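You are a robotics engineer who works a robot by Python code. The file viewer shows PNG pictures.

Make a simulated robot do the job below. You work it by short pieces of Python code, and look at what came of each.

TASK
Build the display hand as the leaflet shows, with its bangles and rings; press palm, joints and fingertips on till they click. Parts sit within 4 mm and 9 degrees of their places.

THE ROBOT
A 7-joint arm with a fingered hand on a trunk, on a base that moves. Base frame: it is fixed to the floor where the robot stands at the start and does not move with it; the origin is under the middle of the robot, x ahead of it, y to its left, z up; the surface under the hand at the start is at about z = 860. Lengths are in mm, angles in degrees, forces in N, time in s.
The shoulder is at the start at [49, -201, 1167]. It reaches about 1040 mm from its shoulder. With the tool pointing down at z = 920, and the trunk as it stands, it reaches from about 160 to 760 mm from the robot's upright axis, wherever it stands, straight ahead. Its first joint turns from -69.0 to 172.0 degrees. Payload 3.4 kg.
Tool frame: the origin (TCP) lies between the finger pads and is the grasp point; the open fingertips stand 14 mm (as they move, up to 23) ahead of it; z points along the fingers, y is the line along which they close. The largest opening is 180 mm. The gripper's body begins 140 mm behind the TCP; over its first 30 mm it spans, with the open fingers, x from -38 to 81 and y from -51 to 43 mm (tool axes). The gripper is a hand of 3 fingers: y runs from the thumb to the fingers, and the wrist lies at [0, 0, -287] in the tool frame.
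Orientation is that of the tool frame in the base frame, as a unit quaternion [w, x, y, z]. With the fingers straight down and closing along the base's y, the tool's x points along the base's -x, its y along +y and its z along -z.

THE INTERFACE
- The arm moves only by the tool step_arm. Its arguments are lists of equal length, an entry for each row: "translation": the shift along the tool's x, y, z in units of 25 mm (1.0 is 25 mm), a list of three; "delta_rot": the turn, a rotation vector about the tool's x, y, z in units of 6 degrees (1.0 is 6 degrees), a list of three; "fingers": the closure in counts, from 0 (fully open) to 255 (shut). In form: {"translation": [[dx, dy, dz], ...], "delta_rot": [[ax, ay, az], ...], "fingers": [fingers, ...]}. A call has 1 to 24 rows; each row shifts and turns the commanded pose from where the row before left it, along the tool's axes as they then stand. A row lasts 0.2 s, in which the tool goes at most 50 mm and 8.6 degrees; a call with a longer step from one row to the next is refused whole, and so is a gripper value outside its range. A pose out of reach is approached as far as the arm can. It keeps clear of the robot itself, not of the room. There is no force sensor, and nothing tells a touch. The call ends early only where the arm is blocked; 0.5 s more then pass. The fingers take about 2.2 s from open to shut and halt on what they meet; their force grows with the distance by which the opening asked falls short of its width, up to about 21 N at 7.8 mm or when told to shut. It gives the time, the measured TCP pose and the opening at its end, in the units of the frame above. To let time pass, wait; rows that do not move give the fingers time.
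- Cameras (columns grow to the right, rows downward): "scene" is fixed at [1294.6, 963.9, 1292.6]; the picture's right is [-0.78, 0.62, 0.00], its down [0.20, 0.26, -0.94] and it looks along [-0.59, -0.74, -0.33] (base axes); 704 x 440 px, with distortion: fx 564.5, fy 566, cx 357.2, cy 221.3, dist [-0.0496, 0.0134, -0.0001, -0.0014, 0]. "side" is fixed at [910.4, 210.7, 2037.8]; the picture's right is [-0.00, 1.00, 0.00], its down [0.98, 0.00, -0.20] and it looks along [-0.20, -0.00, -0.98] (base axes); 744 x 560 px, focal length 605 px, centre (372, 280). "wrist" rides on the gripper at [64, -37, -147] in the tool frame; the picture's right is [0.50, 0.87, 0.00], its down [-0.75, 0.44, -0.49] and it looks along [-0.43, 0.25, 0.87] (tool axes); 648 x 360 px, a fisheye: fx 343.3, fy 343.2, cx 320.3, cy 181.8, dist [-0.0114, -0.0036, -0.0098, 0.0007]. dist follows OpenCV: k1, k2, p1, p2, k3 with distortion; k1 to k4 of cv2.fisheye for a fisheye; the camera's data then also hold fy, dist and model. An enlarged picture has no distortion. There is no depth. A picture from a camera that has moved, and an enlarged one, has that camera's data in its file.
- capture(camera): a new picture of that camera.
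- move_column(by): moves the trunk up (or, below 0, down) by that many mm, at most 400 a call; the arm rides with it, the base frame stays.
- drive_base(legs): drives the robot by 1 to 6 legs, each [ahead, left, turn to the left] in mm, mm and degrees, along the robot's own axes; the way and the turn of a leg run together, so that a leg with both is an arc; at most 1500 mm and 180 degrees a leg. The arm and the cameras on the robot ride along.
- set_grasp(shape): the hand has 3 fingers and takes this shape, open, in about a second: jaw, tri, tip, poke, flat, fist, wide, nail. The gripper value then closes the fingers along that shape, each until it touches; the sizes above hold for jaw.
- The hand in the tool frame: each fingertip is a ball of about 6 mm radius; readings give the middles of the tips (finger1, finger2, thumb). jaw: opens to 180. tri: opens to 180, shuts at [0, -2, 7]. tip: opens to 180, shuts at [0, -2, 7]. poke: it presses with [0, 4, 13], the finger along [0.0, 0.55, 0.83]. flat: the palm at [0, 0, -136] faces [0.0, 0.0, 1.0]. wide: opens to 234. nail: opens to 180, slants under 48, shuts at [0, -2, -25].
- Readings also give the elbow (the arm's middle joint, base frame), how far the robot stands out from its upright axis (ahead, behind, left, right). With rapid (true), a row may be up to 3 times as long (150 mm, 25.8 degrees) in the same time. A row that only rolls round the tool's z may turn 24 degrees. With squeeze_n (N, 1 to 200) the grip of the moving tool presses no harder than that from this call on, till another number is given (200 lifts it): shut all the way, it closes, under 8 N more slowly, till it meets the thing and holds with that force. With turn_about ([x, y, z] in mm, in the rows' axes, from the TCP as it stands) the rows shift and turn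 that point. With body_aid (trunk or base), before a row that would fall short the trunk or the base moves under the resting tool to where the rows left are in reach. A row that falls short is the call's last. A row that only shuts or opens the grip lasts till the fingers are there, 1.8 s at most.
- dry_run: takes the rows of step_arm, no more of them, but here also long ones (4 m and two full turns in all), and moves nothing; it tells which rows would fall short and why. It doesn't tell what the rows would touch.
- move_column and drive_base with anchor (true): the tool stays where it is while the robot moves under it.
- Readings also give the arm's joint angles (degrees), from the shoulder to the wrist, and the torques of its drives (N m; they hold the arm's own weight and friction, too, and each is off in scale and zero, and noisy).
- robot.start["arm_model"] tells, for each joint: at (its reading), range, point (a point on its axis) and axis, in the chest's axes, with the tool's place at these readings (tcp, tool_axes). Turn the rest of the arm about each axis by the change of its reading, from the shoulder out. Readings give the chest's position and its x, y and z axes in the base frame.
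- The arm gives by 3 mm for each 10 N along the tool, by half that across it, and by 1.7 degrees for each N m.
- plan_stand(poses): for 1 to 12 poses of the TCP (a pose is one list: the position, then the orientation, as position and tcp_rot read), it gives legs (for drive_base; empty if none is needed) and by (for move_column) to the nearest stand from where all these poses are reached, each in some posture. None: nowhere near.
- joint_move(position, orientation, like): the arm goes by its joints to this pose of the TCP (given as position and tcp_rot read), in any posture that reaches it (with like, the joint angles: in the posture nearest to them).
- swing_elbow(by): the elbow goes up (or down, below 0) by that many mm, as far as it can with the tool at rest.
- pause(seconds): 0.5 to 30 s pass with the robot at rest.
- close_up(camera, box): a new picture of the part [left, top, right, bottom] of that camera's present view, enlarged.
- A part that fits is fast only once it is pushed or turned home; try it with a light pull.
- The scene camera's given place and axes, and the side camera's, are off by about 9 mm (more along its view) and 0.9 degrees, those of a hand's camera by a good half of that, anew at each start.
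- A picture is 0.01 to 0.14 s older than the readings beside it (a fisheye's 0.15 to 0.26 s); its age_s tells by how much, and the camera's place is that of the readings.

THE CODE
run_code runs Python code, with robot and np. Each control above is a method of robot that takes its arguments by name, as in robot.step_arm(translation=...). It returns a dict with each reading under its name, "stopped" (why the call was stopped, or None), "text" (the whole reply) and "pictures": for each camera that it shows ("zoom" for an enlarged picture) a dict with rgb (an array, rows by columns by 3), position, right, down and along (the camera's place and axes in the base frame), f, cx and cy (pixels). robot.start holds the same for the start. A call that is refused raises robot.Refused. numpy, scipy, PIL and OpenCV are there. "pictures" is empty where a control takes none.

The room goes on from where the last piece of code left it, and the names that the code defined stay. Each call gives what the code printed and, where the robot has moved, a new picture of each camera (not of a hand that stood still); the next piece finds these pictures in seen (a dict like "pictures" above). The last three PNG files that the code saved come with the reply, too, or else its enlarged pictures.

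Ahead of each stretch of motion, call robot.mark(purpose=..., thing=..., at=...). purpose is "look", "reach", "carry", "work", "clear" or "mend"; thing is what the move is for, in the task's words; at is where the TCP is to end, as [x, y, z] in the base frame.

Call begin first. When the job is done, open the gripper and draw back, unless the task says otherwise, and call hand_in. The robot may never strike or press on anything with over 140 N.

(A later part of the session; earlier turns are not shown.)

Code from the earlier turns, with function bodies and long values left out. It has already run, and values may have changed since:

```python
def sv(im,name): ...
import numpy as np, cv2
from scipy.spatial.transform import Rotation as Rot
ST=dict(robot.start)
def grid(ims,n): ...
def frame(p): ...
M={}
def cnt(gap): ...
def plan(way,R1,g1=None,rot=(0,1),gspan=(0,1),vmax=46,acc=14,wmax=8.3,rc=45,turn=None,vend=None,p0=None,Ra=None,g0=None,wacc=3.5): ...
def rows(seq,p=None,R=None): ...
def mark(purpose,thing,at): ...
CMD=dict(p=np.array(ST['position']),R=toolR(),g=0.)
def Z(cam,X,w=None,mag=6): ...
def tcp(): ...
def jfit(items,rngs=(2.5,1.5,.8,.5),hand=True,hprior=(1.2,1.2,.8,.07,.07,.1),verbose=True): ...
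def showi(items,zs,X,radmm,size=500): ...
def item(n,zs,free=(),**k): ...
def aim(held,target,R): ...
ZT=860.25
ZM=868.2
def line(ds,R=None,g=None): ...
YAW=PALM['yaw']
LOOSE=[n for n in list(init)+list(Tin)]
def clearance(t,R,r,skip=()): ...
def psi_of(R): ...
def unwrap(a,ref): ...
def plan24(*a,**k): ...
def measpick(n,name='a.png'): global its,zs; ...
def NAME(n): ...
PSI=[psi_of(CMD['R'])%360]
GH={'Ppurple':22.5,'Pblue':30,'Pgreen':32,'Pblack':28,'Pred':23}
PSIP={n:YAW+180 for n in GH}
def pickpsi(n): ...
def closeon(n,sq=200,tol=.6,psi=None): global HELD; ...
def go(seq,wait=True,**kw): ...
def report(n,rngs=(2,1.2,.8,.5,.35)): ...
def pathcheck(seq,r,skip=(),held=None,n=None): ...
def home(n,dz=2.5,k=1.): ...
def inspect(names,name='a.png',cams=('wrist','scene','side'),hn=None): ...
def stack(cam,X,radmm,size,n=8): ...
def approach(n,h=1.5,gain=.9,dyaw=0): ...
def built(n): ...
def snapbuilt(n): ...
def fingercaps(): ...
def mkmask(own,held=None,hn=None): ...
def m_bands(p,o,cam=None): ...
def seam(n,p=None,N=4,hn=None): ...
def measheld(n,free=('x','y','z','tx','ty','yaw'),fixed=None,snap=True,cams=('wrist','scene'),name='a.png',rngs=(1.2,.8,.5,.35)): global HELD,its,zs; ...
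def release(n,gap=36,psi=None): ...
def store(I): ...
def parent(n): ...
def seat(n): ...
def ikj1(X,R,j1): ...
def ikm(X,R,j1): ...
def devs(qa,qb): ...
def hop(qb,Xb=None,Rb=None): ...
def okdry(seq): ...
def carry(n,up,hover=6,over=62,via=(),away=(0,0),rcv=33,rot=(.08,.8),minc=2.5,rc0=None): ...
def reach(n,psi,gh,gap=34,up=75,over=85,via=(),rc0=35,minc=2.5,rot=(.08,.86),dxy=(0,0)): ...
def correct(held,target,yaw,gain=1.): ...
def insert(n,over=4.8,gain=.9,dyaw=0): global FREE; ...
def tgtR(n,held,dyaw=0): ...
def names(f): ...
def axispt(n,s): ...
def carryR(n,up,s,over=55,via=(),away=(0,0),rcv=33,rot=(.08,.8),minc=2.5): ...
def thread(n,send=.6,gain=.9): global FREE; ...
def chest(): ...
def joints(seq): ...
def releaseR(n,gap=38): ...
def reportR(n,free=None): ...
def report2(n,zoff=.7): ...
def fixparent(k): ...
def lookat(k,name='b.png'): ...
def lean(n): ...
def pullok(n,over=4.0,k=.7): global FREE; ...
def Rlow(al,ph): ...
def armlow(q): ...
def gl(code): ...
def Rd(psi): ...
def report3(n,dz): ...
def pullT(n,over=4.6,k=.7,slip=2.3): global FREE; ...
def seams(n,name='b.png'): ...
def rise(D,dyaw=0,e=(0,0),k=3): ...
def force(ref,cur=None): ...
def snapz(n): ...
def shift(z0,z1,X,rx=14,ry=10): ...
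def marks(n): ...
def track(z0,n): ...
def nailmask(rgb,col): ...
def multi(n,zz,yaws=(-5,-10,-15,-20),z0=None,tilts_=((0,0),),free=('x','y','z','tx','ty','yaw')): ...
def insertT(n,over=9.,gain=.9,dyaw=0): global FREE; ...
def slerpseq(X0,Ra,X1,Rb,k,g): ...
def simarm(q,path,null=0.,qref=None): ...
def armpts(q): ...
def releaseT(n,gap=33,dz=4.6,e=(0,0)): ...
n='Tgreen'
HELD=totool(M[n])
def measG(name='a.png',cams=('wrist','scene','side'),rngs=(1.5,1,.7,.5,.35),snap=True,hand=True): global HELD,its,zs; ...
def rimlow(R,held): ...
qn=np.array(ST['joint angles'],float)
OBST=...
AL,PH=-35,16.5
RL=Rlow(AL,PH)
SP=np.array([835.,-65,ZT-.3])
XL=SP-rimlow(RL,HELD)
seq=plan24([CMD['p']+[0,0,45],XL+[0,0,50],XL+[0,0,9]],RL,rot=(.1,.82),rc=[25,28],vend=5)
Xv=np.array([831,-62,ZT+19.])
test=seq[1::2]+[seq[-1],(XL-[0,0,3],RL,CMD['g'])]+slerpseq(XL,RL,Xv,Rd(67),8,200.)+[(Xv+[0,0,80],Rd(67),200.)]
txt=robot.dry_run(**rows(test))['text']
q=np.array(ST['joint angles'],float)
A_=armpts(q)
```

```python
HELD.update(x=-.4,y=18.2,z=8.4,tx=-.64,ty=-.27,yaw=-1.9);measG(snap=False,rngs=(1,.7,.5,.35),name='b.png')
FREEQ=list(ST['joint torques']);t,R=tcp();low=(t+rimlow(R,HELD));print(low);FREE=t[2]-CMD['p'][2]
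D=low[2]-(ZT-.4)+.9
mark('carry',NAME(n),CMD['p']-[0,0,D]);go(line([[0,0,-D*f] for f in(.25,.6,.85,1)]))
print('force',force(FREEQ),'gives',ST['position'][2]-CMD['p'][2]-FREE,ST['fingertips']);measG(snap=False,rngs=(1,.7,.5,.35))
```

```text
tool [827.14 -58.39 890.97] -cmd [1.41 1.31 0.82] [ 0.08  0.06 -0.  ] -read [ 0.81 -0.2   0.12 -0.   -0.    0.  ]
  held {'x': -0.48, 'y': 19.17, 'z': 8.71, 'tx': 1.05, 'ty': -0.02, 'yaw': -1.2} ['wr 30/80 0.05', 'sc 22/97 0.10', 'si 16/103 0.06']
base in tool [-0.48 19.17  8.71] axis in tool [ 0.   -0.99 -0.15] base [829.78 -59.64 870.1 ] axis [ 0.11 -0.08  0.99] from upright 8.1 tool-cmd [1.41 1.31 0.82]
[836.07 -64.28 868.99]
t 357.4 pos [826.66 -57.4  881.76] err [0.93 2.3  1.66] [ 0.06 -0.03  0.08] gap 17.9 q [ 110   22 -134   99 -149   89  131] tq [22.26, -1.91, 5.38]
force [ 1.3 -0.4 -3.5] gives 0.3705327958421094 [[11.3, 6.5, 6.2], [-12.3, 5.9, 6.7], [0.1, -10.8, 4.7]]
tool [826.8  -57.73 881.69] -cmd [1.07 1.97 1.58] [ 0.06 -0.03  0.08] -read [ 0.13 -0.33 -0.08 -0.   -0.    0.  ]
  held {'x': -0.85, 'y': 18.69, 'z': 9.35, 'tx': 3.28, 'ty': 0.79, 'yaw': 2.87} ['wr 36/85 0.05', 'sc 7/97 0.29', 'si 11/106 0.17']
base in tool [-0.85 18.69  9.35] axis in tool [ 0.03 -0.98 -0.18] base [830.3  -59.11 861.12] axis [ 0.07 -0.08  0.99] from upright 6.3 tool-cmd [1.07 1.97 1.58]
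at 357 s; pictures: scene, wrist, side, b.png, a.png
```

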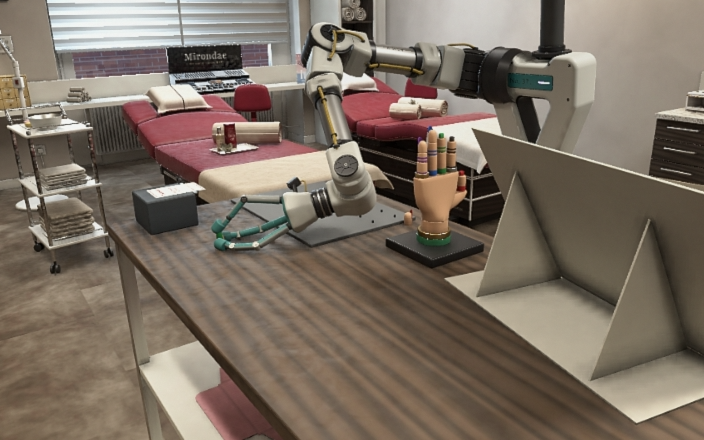

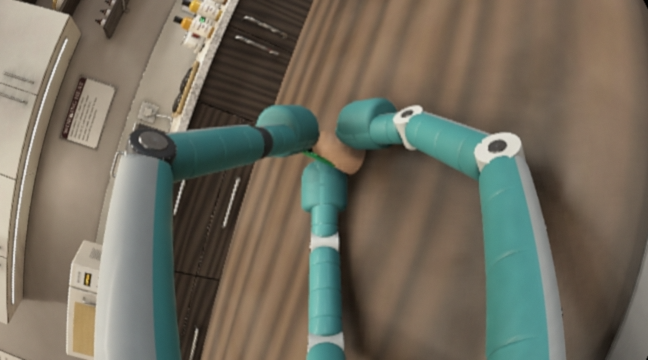

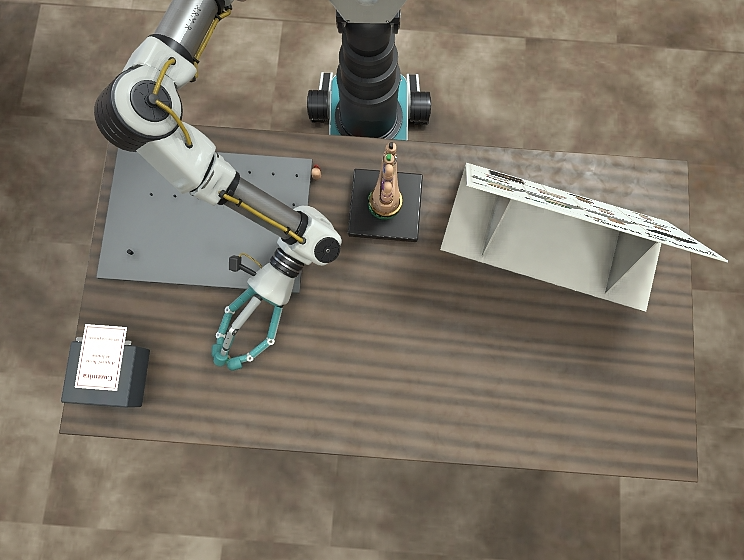

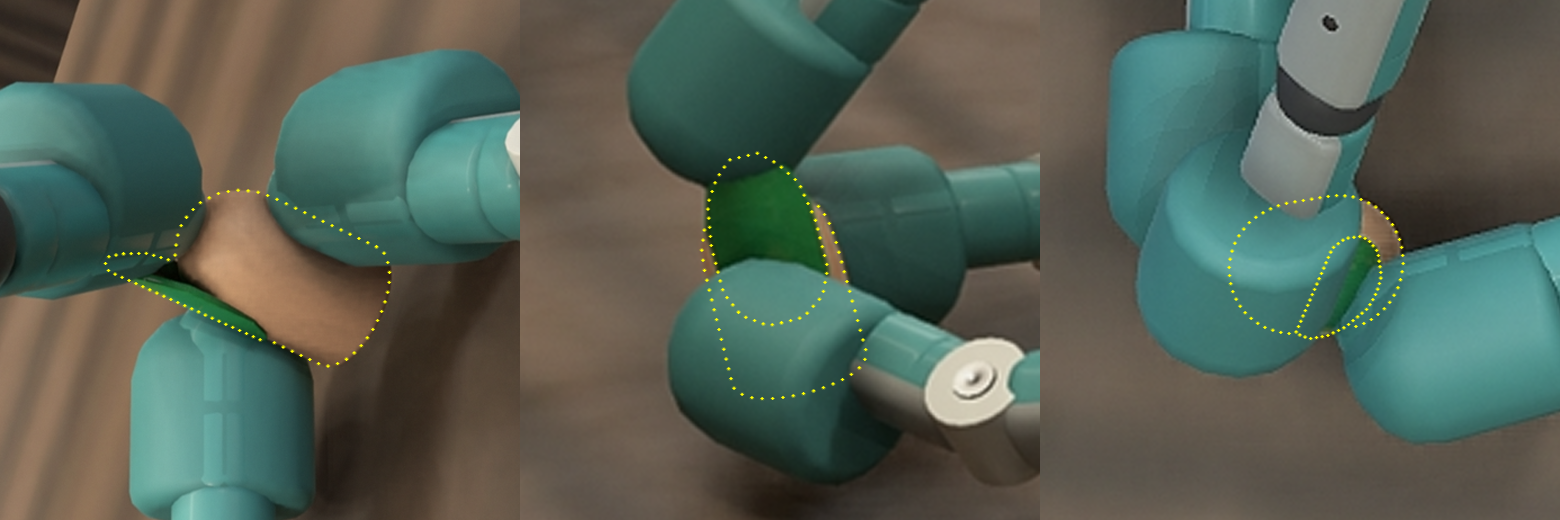

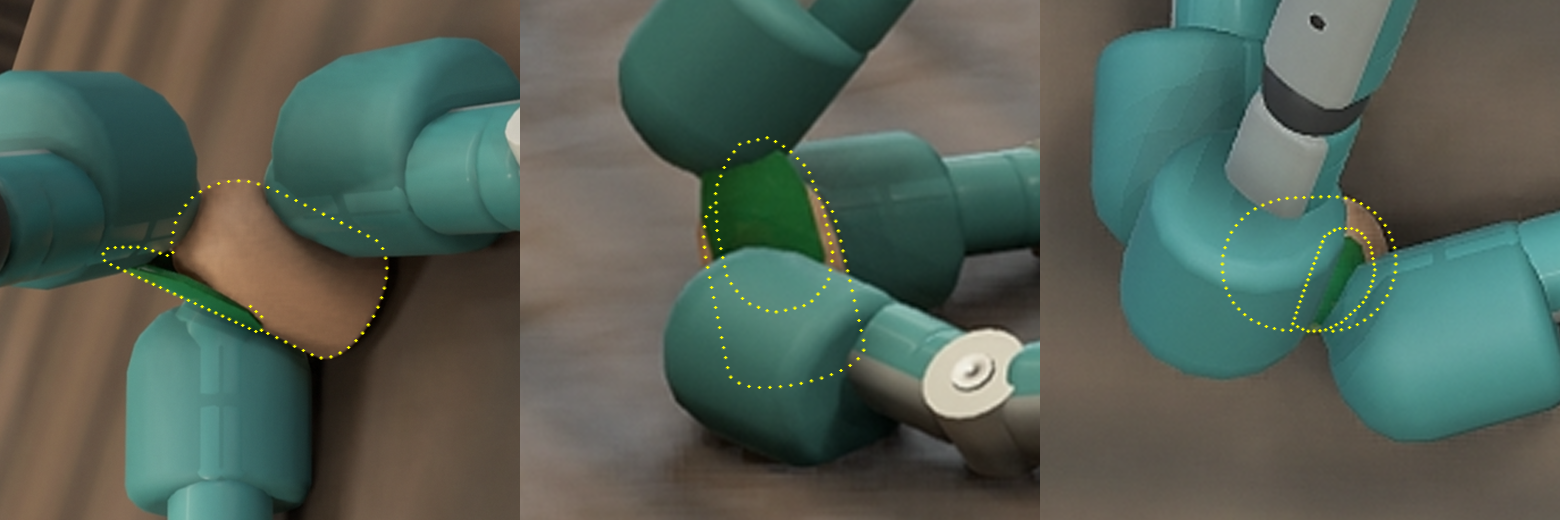

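```python
X=CMD['p'].copy();R=CMD['R'];mark('clear',NAME(n),X+[0,0,6])
go([(X+[0,0,.3],R,cnt(17)),(X+[0,0,.6],R,cnt(19.5)),(X+[0,0,.8],R,cnt(22)),(X+[0,0,1.5],R,cnt(25)),(X+[0,0,3],R,cnt(29)),(X+[0,0,5],R,cnt(34)),(X+[0,0,6.5],R,cnt(38))])
pg=dict(M[n]);pg.pop('R0');pg.update(x=829.5,y=-59,z=ZT-.3,tx=0,ty=0,yaw=-113);M[n]=pg;LOOSE.append(n)
c=np.array([829.5,-59,875.]);zs=[Z('wrist',c,w=170),Z('scene',c),Z('side',c)]
its=jfit([item(n,zs,free=['x','y','z','yaw'],mask=mkmask(n))],rngs=(2,1.5,1,.6,.4),hprior=(1.5,1.5,1,.05,.05,.1))
sv(grid(showi(its,zs,c,32,520),3),'a.png');print(ST['fingertips'])
```

```text
t 360.1 pos [827.34 -57.47 887.33] err [1.61 2.23 0.73] [0.16 0.02 0.14] gap 37.3 q [ 111   22 -134   99 -149   90  130] tq [24.14, -1.61, 6.02]
tool [827.34 -58.41 887.18] -cmd [1.61 1.29 0.57] [0.17 0.02 0.14] -read [-0.   -0.94 -0.15  0.   -0.   -0.  ]
  Tgreen {'x': 829.43, 'y': -59.65, 'z': 860.27, 'yaw': -112.19} ['wr 74/81 0.06', 'sc 35/98 0.11', 'si 77/110 0.10']
[[21.7, 12.7, 8.4], [-22.0, 12.2, 6.8], [0.5, -24.4, 7.5]]
at 360 s; pictures: scene, wrist, side, a.png
```

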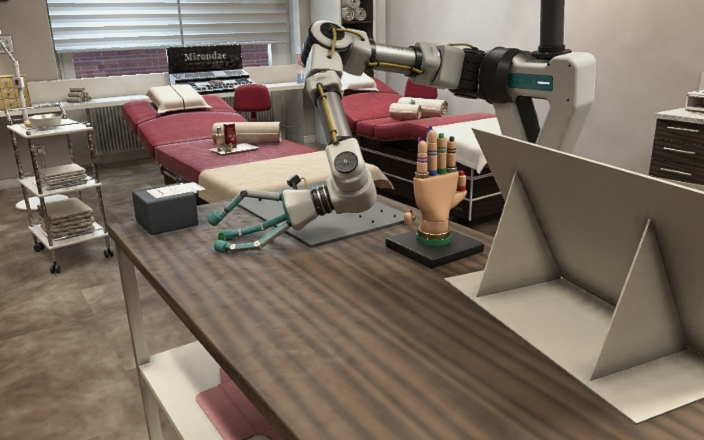

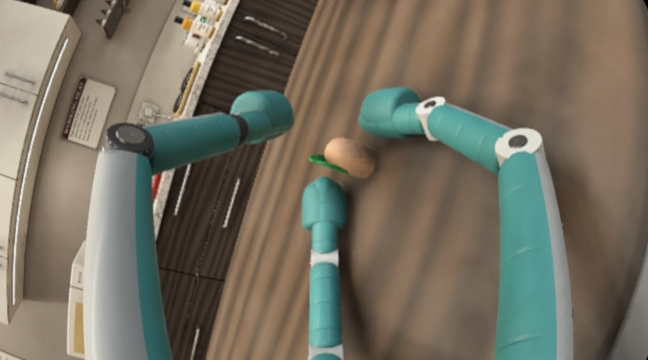

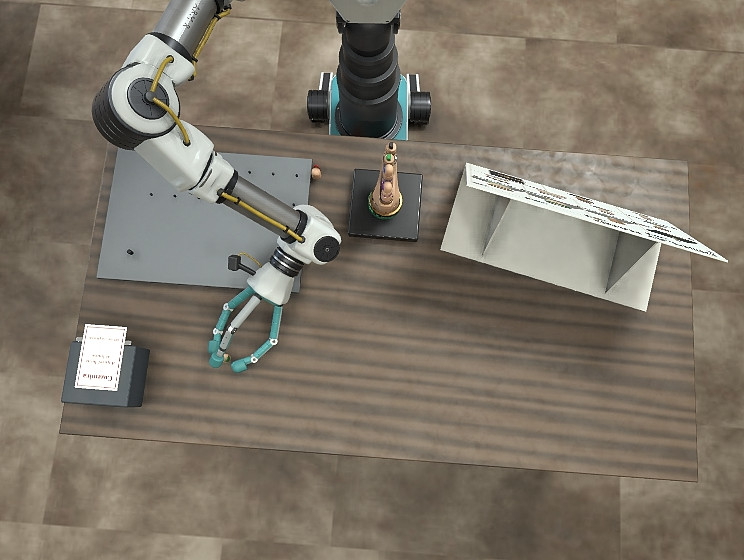

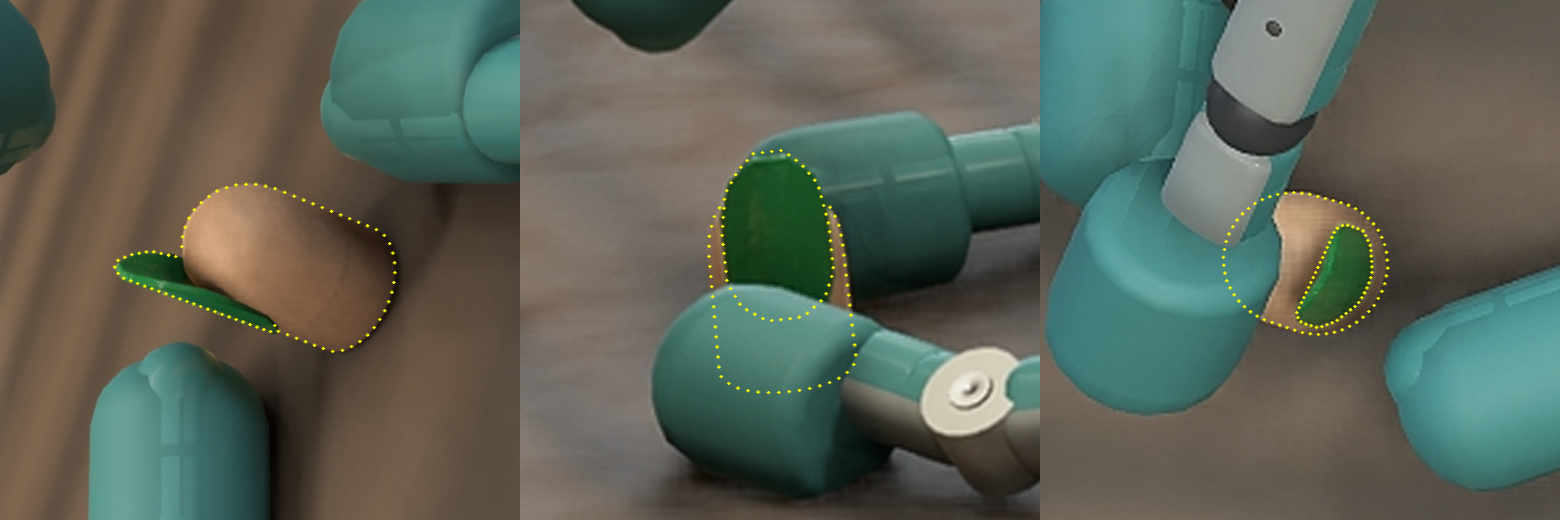

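```python
M[n]=its[0]['p'];M[n]['z']=ZT;p=M[n];GH[n]=12.3;psi=pickpsi(n);print(psi)
Ra=CMD['R'];Rb=Rd(psi);rv=Rot.from_matrix(Rb@Ra.T).as_rotvec();ang=np.degrees(np.linalg.norm(rv));C0_=CMD['p']+Ra[:,2]*7;C1_=np.array([p['x']-.8,p['y']-.3,ZT+30])
steps=np.array([2.5,5.5]+[8]*7+[6.5,4,2]);fs=np.cumsum(steps)/steps.sum();print(ang,np.diff(np.r_[0,fs]).max()*ang)
seq=[]
for f in fs:
    R=Rot.from_rotvec(rv*f).as_matrix()@Ra;Cc=C0_+(C1_-C0_)*min(1,f*1.6);seq.append((Cc-R[:,2]*7,R,cnt(38)))
Xe=np.array([p['x']-.8,p['y']-.3,ZT+GH[n]+7]);X0=seq[-1][0]
seq[-1]=(X0+(Xe-X0)*.08,Rb,cnt(38));seq+=[(X0+(Xe-X0)*f,Rb,cnt(g_)) for f,g_ in[(.35,37),(.7,35),(.92,34),(1,34)]]
a,b=pathcheck(seq,None);okdry(seq);assert a[n][0]>4
mark('reach',NAME(n),Xe);go(seq);PSI[0]=psi
measpick(n);store(inspect(['Tpurple'],name='b.png',cams=('scene','side')));lookat('Mgreen','c.png')
```

```text
427.97375426741814
74.47690255610861 7.788434254233586
path clearance {'Tgreen': (4.6, 5.5)} (99, None)
t 364.5 pos [829.43 -59.86 879.86] err [0.8  0.09 0.31] [ 0.26 -0.02 -0.09] gap 34.2 q [ 104   30 -111   45  -73   83   34] tq [28.43, -2.6, 6.01]
snap [ 0.94 -0.19  0.  ]
tool [830.18 -59.75 879.69] -cmd [1.55 0.2  0.14] [ 0.26 -0.02 -0.09] -read [ 0.75  0.11 -0.17  0.   -0.   -0.  ]
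  Tgreen {} ['wr 66/78 0.09']
  Tgreen {'yaw': -110.28} ['wr 65/77 0.08']
part in tool [ 0.28  0.7  19.44] tips [[20.5, 10.5, 8.1], [-21.3, 12.2, 7.1], [-0.8, -23.0, 6.5]]
  Tpurple {'x': 553.78, 'y': 241.8, 'z': 1061.94, 'tx': 1.23, 'ty': -0.44, 'yaw': 84.5} ['sc 57/72 0.09', 'si 71/77 0.06']
Tpurple off [-0.04  0.74  0.45]
  Mgreen {'x': 506.45, 'y': 244.52, 'z': 1056.83, 'tx': 0.17, 'ty': 1.23, 'yaw': 86.83} ['sc 100/118 0.03', 'si 87/131 0.09']
Mgreen off [0.12 0.08 1.21]
Pgreen leans [1.23 0.73]
at 364 s; pictures: scene, wrist, side, a.png, b.png, c.png
```

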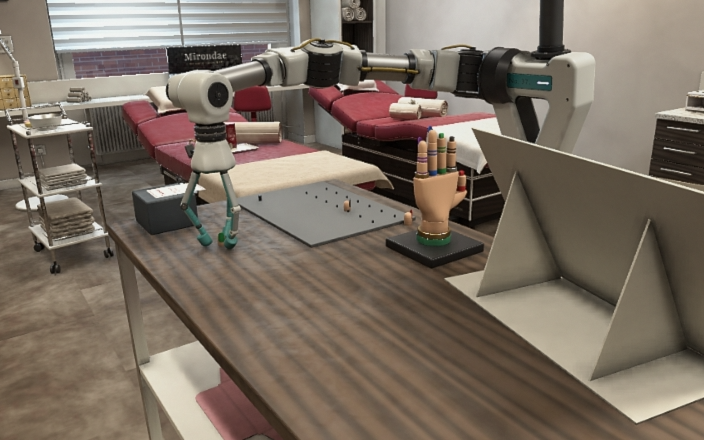

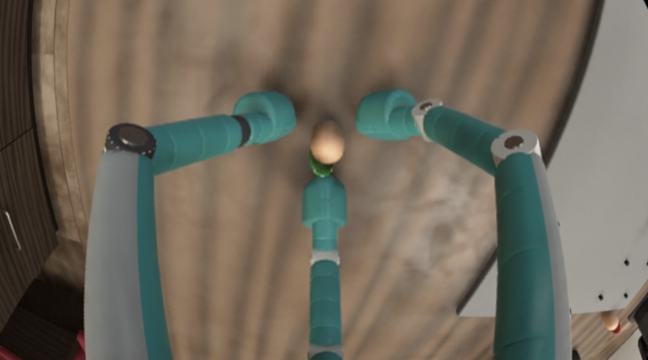

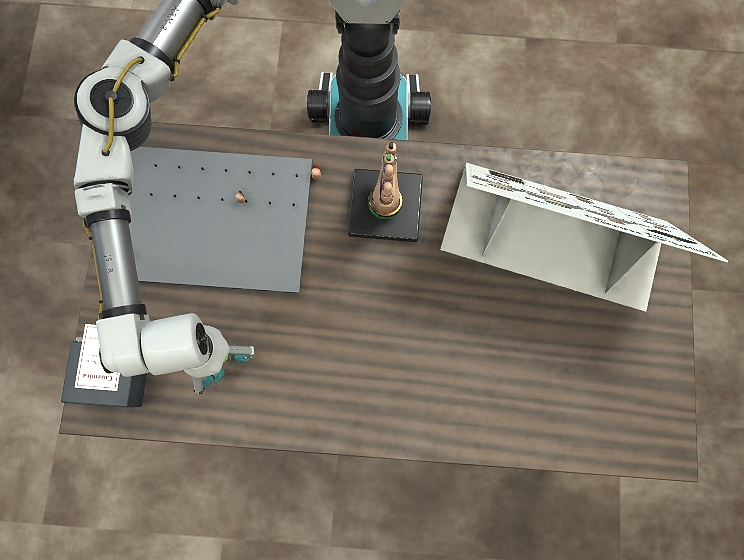

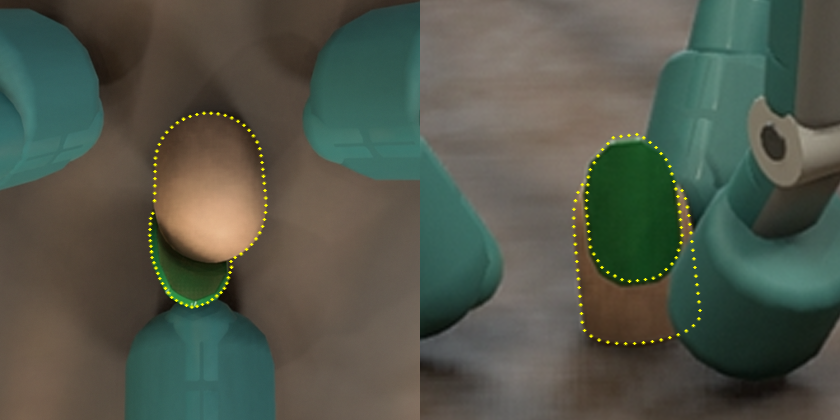

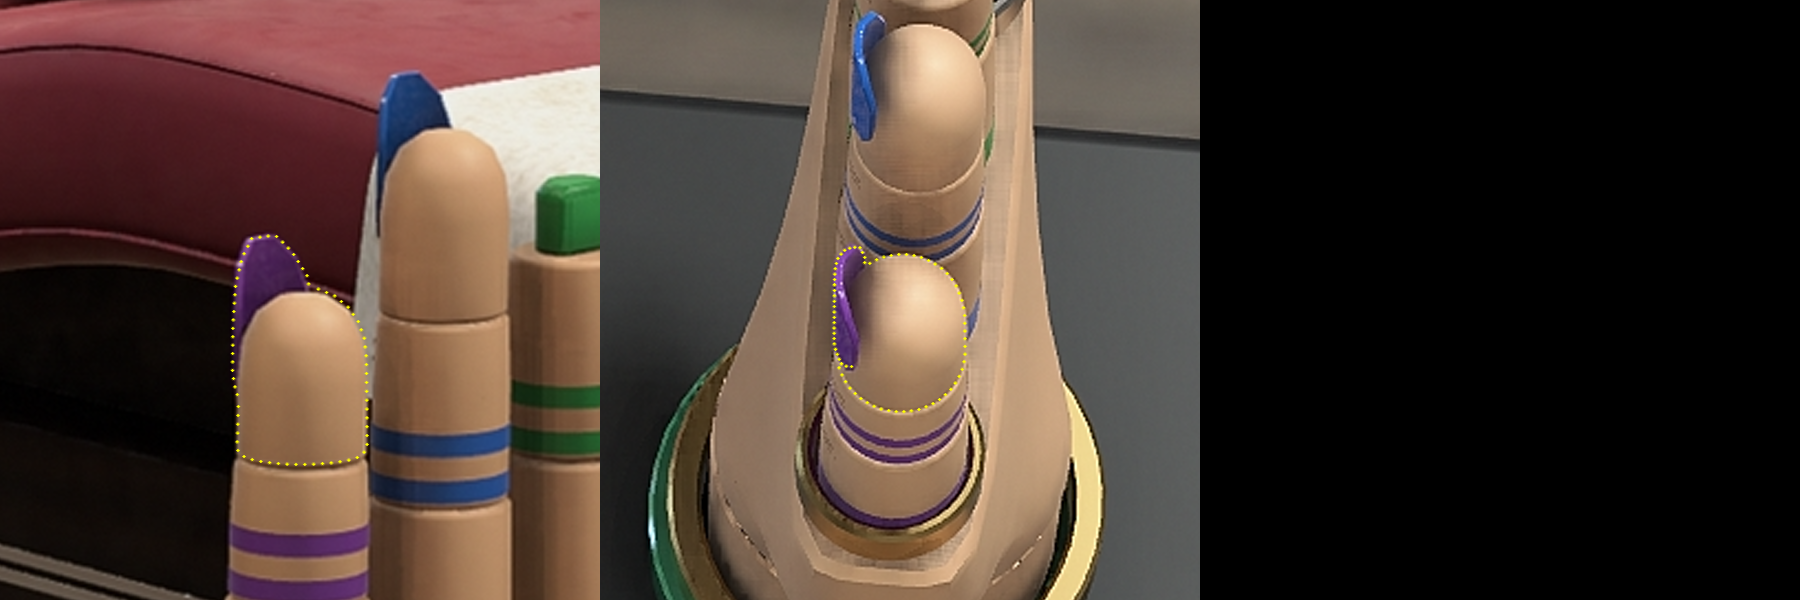

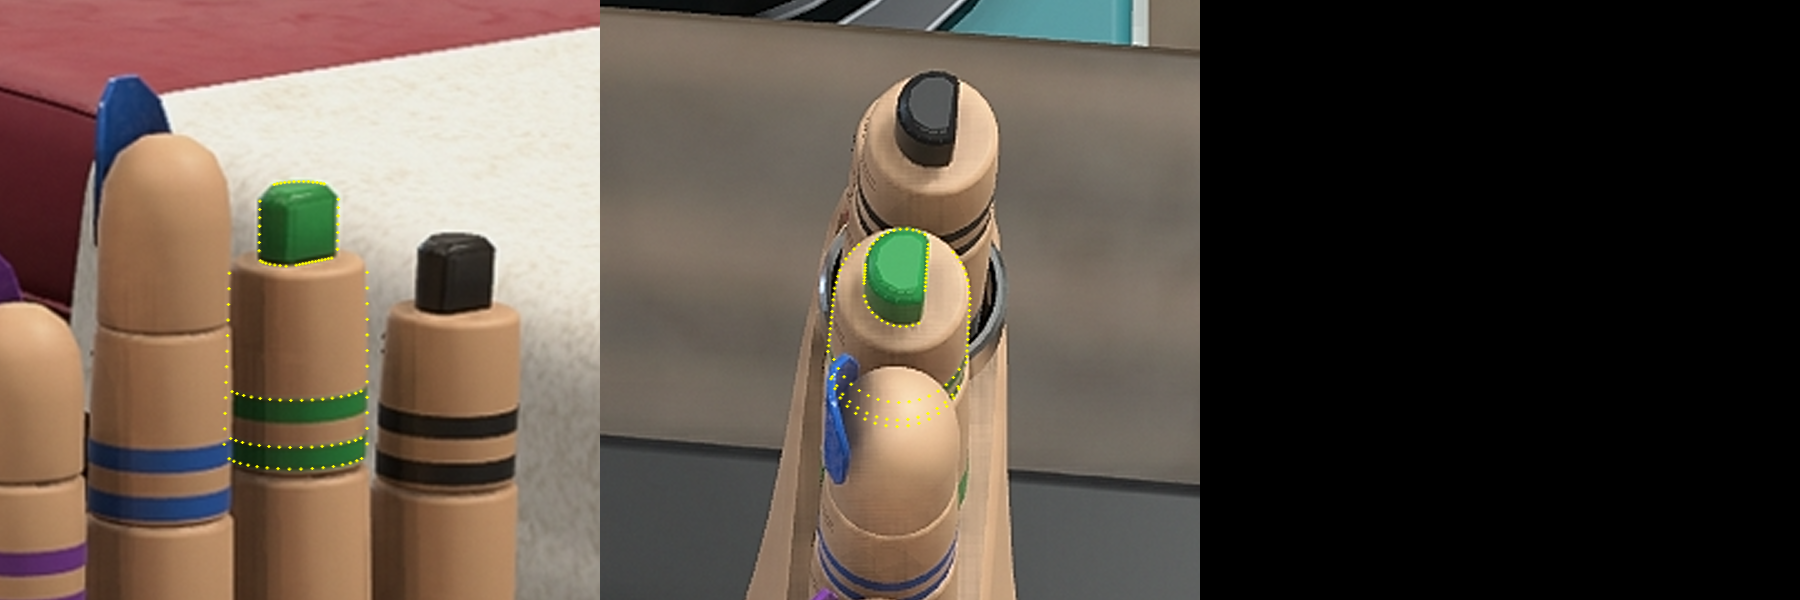

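```python
PSI[0]=unwrap(psi_of(CMD['R']),68);print(PSI)
closeon(n,sq=11)
w=measheld(n,rngs=(1.6,1.2,.8,.5,.35))
```

```text
[np.float64(67.97375426741814)]
shift [-0.64  0.08  0.  ]
t 367.2 pos [828.89 -58.65 879.88] err [0.89 1.22 0.33] [ 0.08 -0.18 -0.01] gap 19.0 q [ 104   30 -111   45  -73   83   34] tq [28.11, -2.55, 6.06]
[[10.1, 5.0, 5.5], [-10.1, 5.8, 5.9], [-0.2, -12.8, 6.3]]
snapheld [-0.94 -0.72  0.  ]
tool-cmd [1.92 1.54 0.3 ] tool-read [ 1.03  0.32 -0.04] in hand [-1.2  -0.69 19.64  0.81  0.36 -3.57] -0.08 
held [ 831.07  -57.44  860.21    0.05   -0.88 -113.85]
at 367 s; pictures: scene, wrist, side, a.png
```

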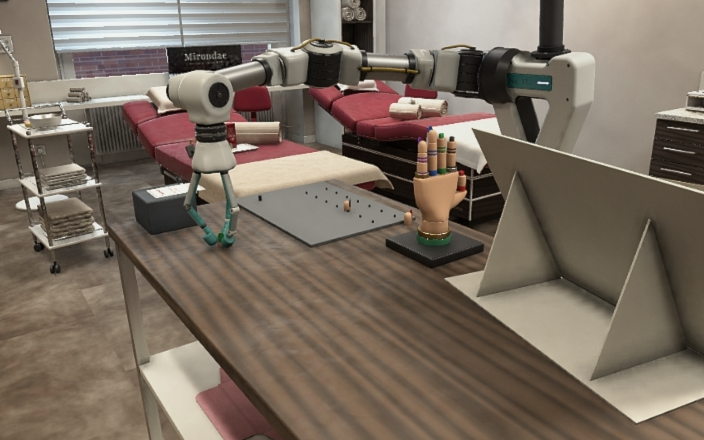

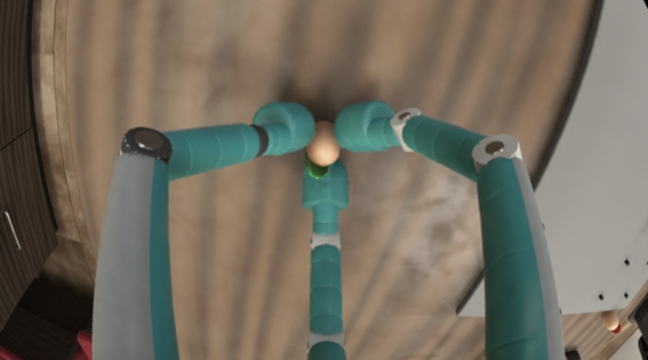

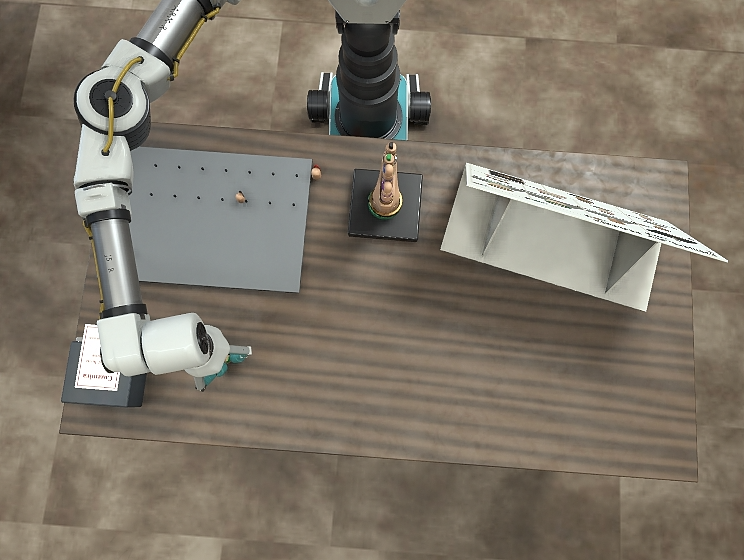

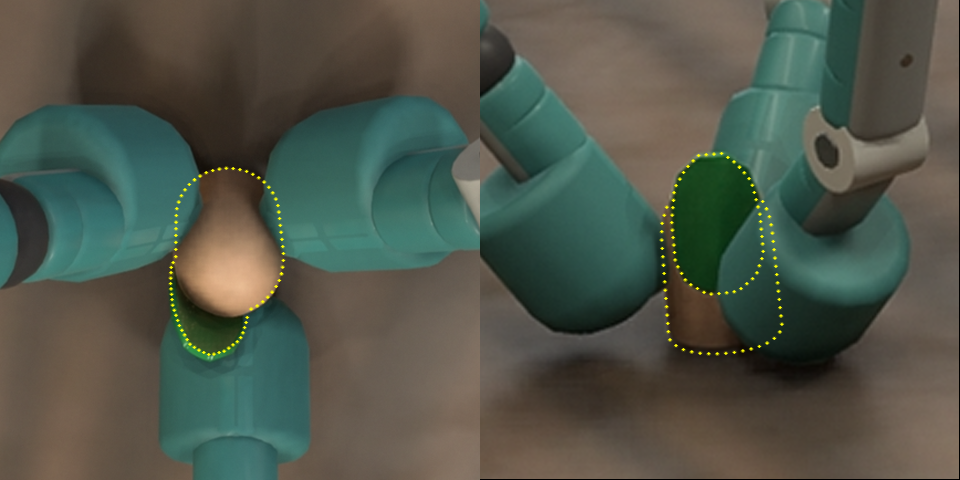

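```python
def carryT(n,up,hover=6,over=55,via=(),away=(0,0),rcv=33,rot=(.05,.85),minc=2.5,wmax=12.5):
    R=tgtR(n,HELD);X=aim(HELD,seat(n)+[away[0],away[1],9+hover],R);psi=unwrap(psi_of(R),PSIP[n]);W=[CMD['p']+[0,0,up]]
    seq=plan(W+list(via)+[X+[0,0,over],X],R,rot=rot,rc=[up*.6]+[60]*len(via)+[rcv],vend=6,turn=psi-PSI[0],wmax=wmax,wacc=4.5);print('rows',len(seq),'psi',round(psi),'turn',round(psi-PSI[0]))
    rw=rows(seq);mx=np.linalg.norm(rw['delta_rot'],axis=1).max()*6;print('max step',mx,np.linalg.norm(rw['translation'],axis=1).max()*25)
    assert len(seq)<=24
    a,b=pathcheck(seq,HELD['r0']+5,[n],HELD,n);assert min([v[0] for v in a.values()]+[b[0]])>minc;okdry(seq)
    mark('carry',NAME(n),X);go(seq,**(dict(rapid=True) if mx>8.5 else {}));PSI[0]=psi;return report(n)
w=carryT(n,70,hover=6,over=55,via=[np.array([590,160,1150.])],away=(0.5,-1.2),wmax=14)
```

```text
rows 25 psi 268 turn 200
max step 13.642321135426057 32.90771577929731
Traceback (most recent call last):
  File "code174", line 8, in <module>
    w=carryT(n,70,hover=6,over=55,via=[np.array([590,160,1150.])],away=(0.5,-1.2),wmax=14)
  File "code174", line 5, in carryT
    assert len(seq)<=24
           ^^^^^^^^^^^^
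AssertionError
at 367 s; pictures: none, as the robot has not moved
```

```python
w=carryT(n,70,hover=6,over=55,via=[np.array([590,160,1150.])],away=(0.5,-1.2),wmax=15.5)
```

```text
rows 24 psi 268 turn 200
max step 15.057174128604931 36.32059419635147
path clearance {'Tblue': (6.1, 1.5), 'Mgreen': (13.9, 12.7)} (6.2, 'Tblue')
t 372.9 pos [ 507.79  245.67 1118.98] err [-0.2   1.33  2.28] [ 0.16  0.03 -0.1 ] gap 19.1 q [124  21 -88  97 -63  98 -99] tq [20.63, -1.13, 7.8]
snap [-1.15  1.44  0.  ]
snapheld [-1.06 -0.3  -0.01]
tool-cmd [-1.4   2.95  1.67] tool-read [-1.19  1.61 -0.6 ] in hand [-0.69 -1.47 17.86  0.67 -0.4   0.04] -0.08 
held [ 505.31  246.78 1100.5     0.9    -0.14   89.18]
off [-1.68  2.33 18.44] yaw 3.34 [[10.1, 5.0, 5.5], [-10.1, 5.8, 5.9], [-0.2, -12.8, 6.3]]
at 373 s; pictures: scene, wrist, side, a.png
```

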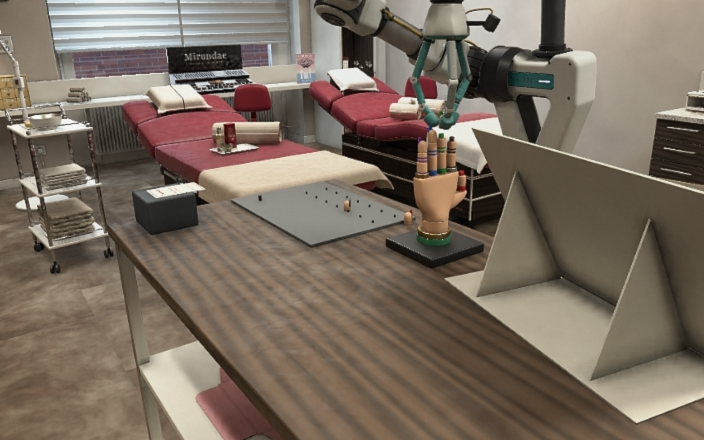

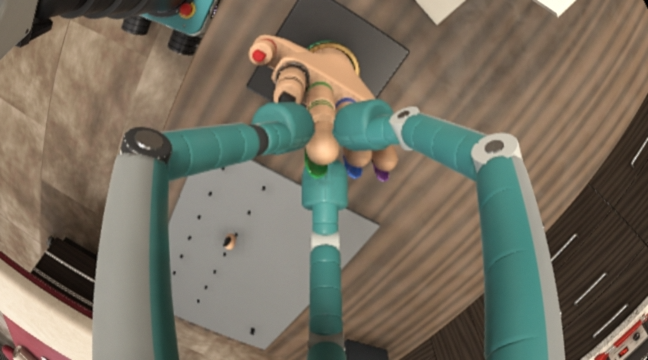

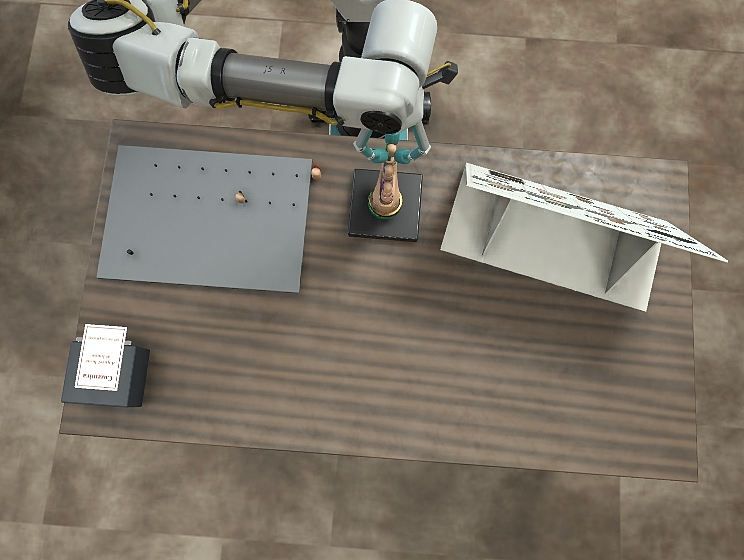

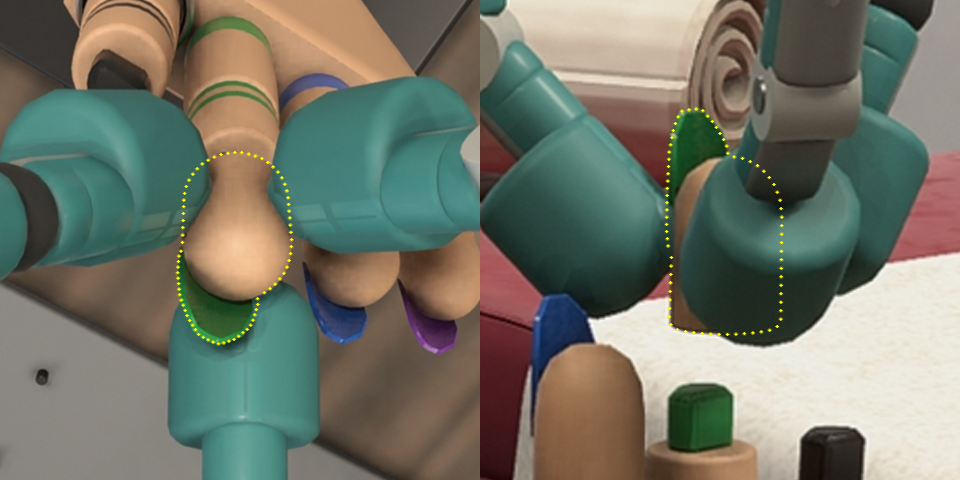

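```python
FREEQ=list(ST['joint torques'])
X,R=correct(HELD,seat(n),YAW+1.5);t,Rn=tcp();print(clearance(t+X-CMD['p']-[0,0,3.5],R,12.5,[n]))
w=insertT(n,over=9,gain=.9,dyaw=1.5)
```

```text
{'Mblack': (5.8, -2.8), 'Mgreen': (0.4, 0.8), 'Mblue': (8.6, 4.9), 'Tblue': (4.4, 1.0)}
t 376.1 pos [ 508.53  243.24 1097.82] err [-1.05  0.77  8.57] [ 0.47 -0.14 -0.02] gap 20.2 q [123  21 -90  98 -64  96 -98] tq [14.68, -1.78, 2.34]
snap [-0.27  1.35  0.  ]
tool-cmd [-1.45  2.15  7.91] tool-read [-0.41  1.38 -0.66] in hand [-1.31 -1.93 16.7   1.27  0.85 -4.69] -0.05 
held [ 506.29  243.4  1080.44   -0.88    0.49   82.71]
off [-0.7  -1.04 -1.61] yaw -3.13 [ 0.34 -1.72] [[9.0, 4.3, 4.5], [-9.9, 5.1, 5.4], [-0.1, -12.8, 5.4]]
force [  0.8  -1.8 -15.6] gives 6.24 [('Pgreen', array([0.72, 0.75])), ('Mgreen', array([0.65, 0.74]))]
at 376 s; pictures: scene, wrist, side, a.png, b.png
```

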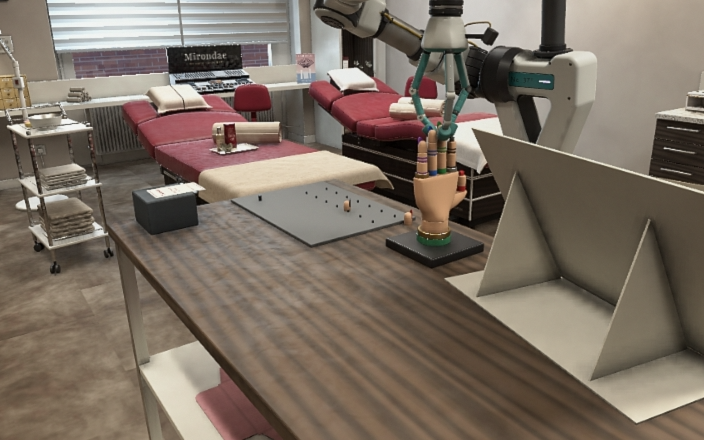

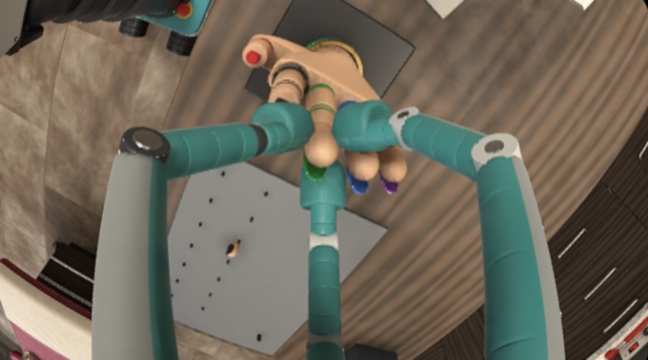

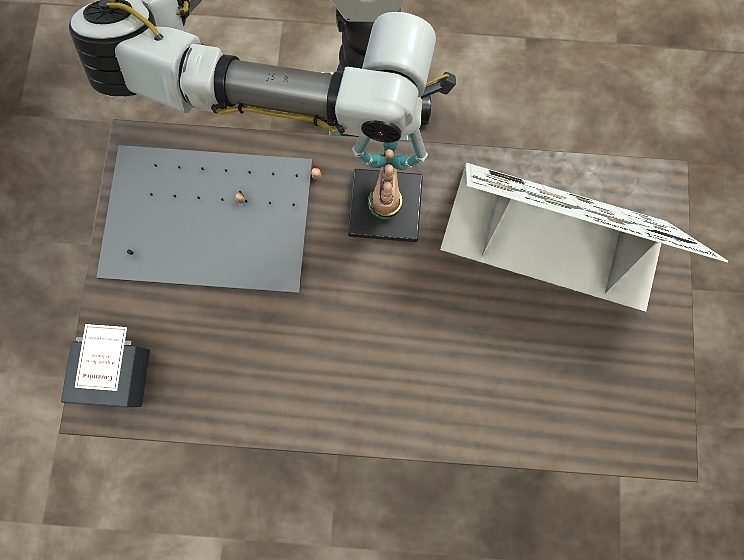

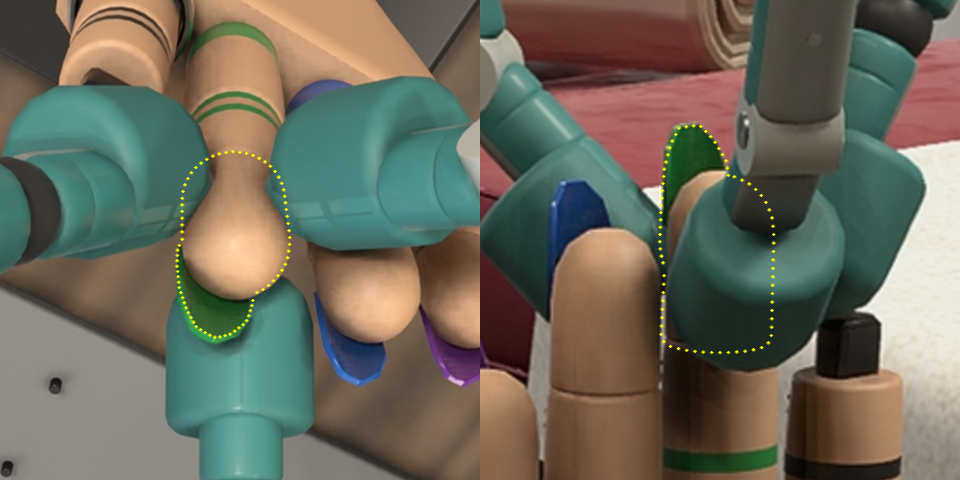

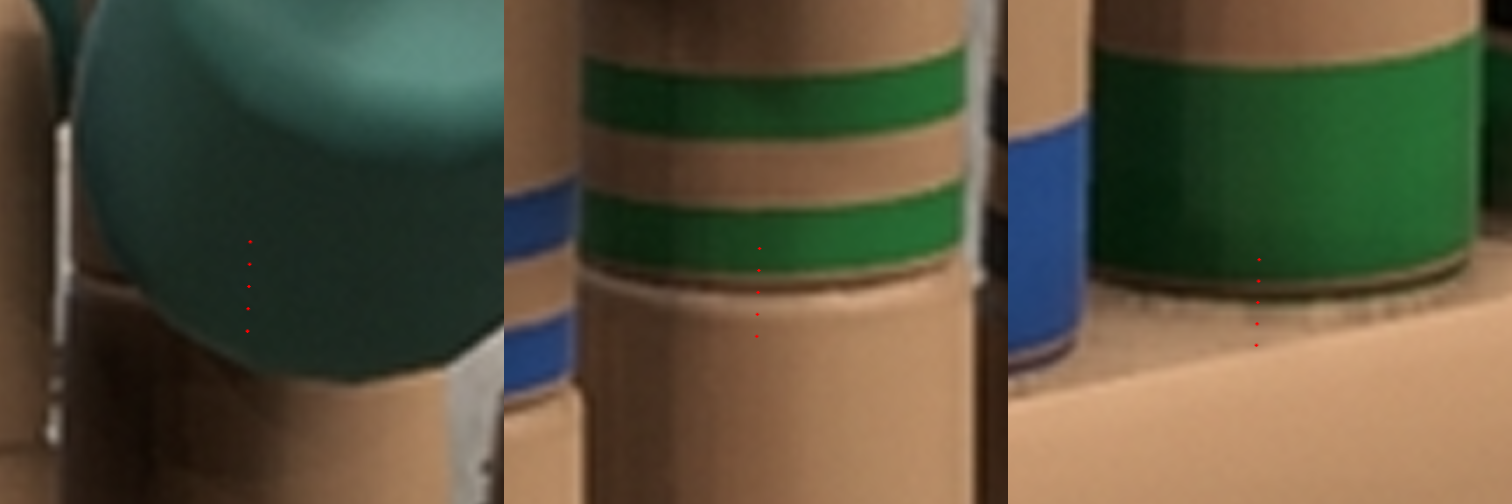

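```python
Z0=snapz(n);rise(6.24+3.4,dyaw=1.5,e=(0,1.1));Z1=track(Z0,n);w=report3(n,1.6);print('gives',tcp()[0][2]-CMD['p'][2]-FREE);seams(n)
```

```text
t 377.3 pos [ 511.01  244.13 1098.71] err [ 1.46  0.5  -0.18] [ 0.07 -0.13 -0.02] gap 20.2 q [123  21 -90  98 -64  97 -99] tq [21.22, 0.09, 7.73]
{'T': [-1.04, 0.17, 0.99], 'M': [0.08, 0.08, 0.98], 'P': [0.0, 0.08, 1.0]} force [ 0.5 -2.3  1.3]
snap [-1.62  0.28  0.  ]
tool-cmd [-0.36  0.89 -0.09] tool-read [-1.82  0.39  0.09] in hand [-2.21 -1.6  18.38  0.26  2.47 -4.77] -0.05 
held [ 507.68  242.18 1080.42   -2.96   -0.48   84.08]
off [ 0.69 -2.26 -1.64] yaw -1.76 [ 1.53 -2.46] [[9.0, 4.3, 4.5], [-11.4, 5.1, 5.9], [-0.2, -13.9, 5.8]]
gives -1.7660368659448977
at 377 s; pictures: scene, wrist, side, a.png, b.png
```

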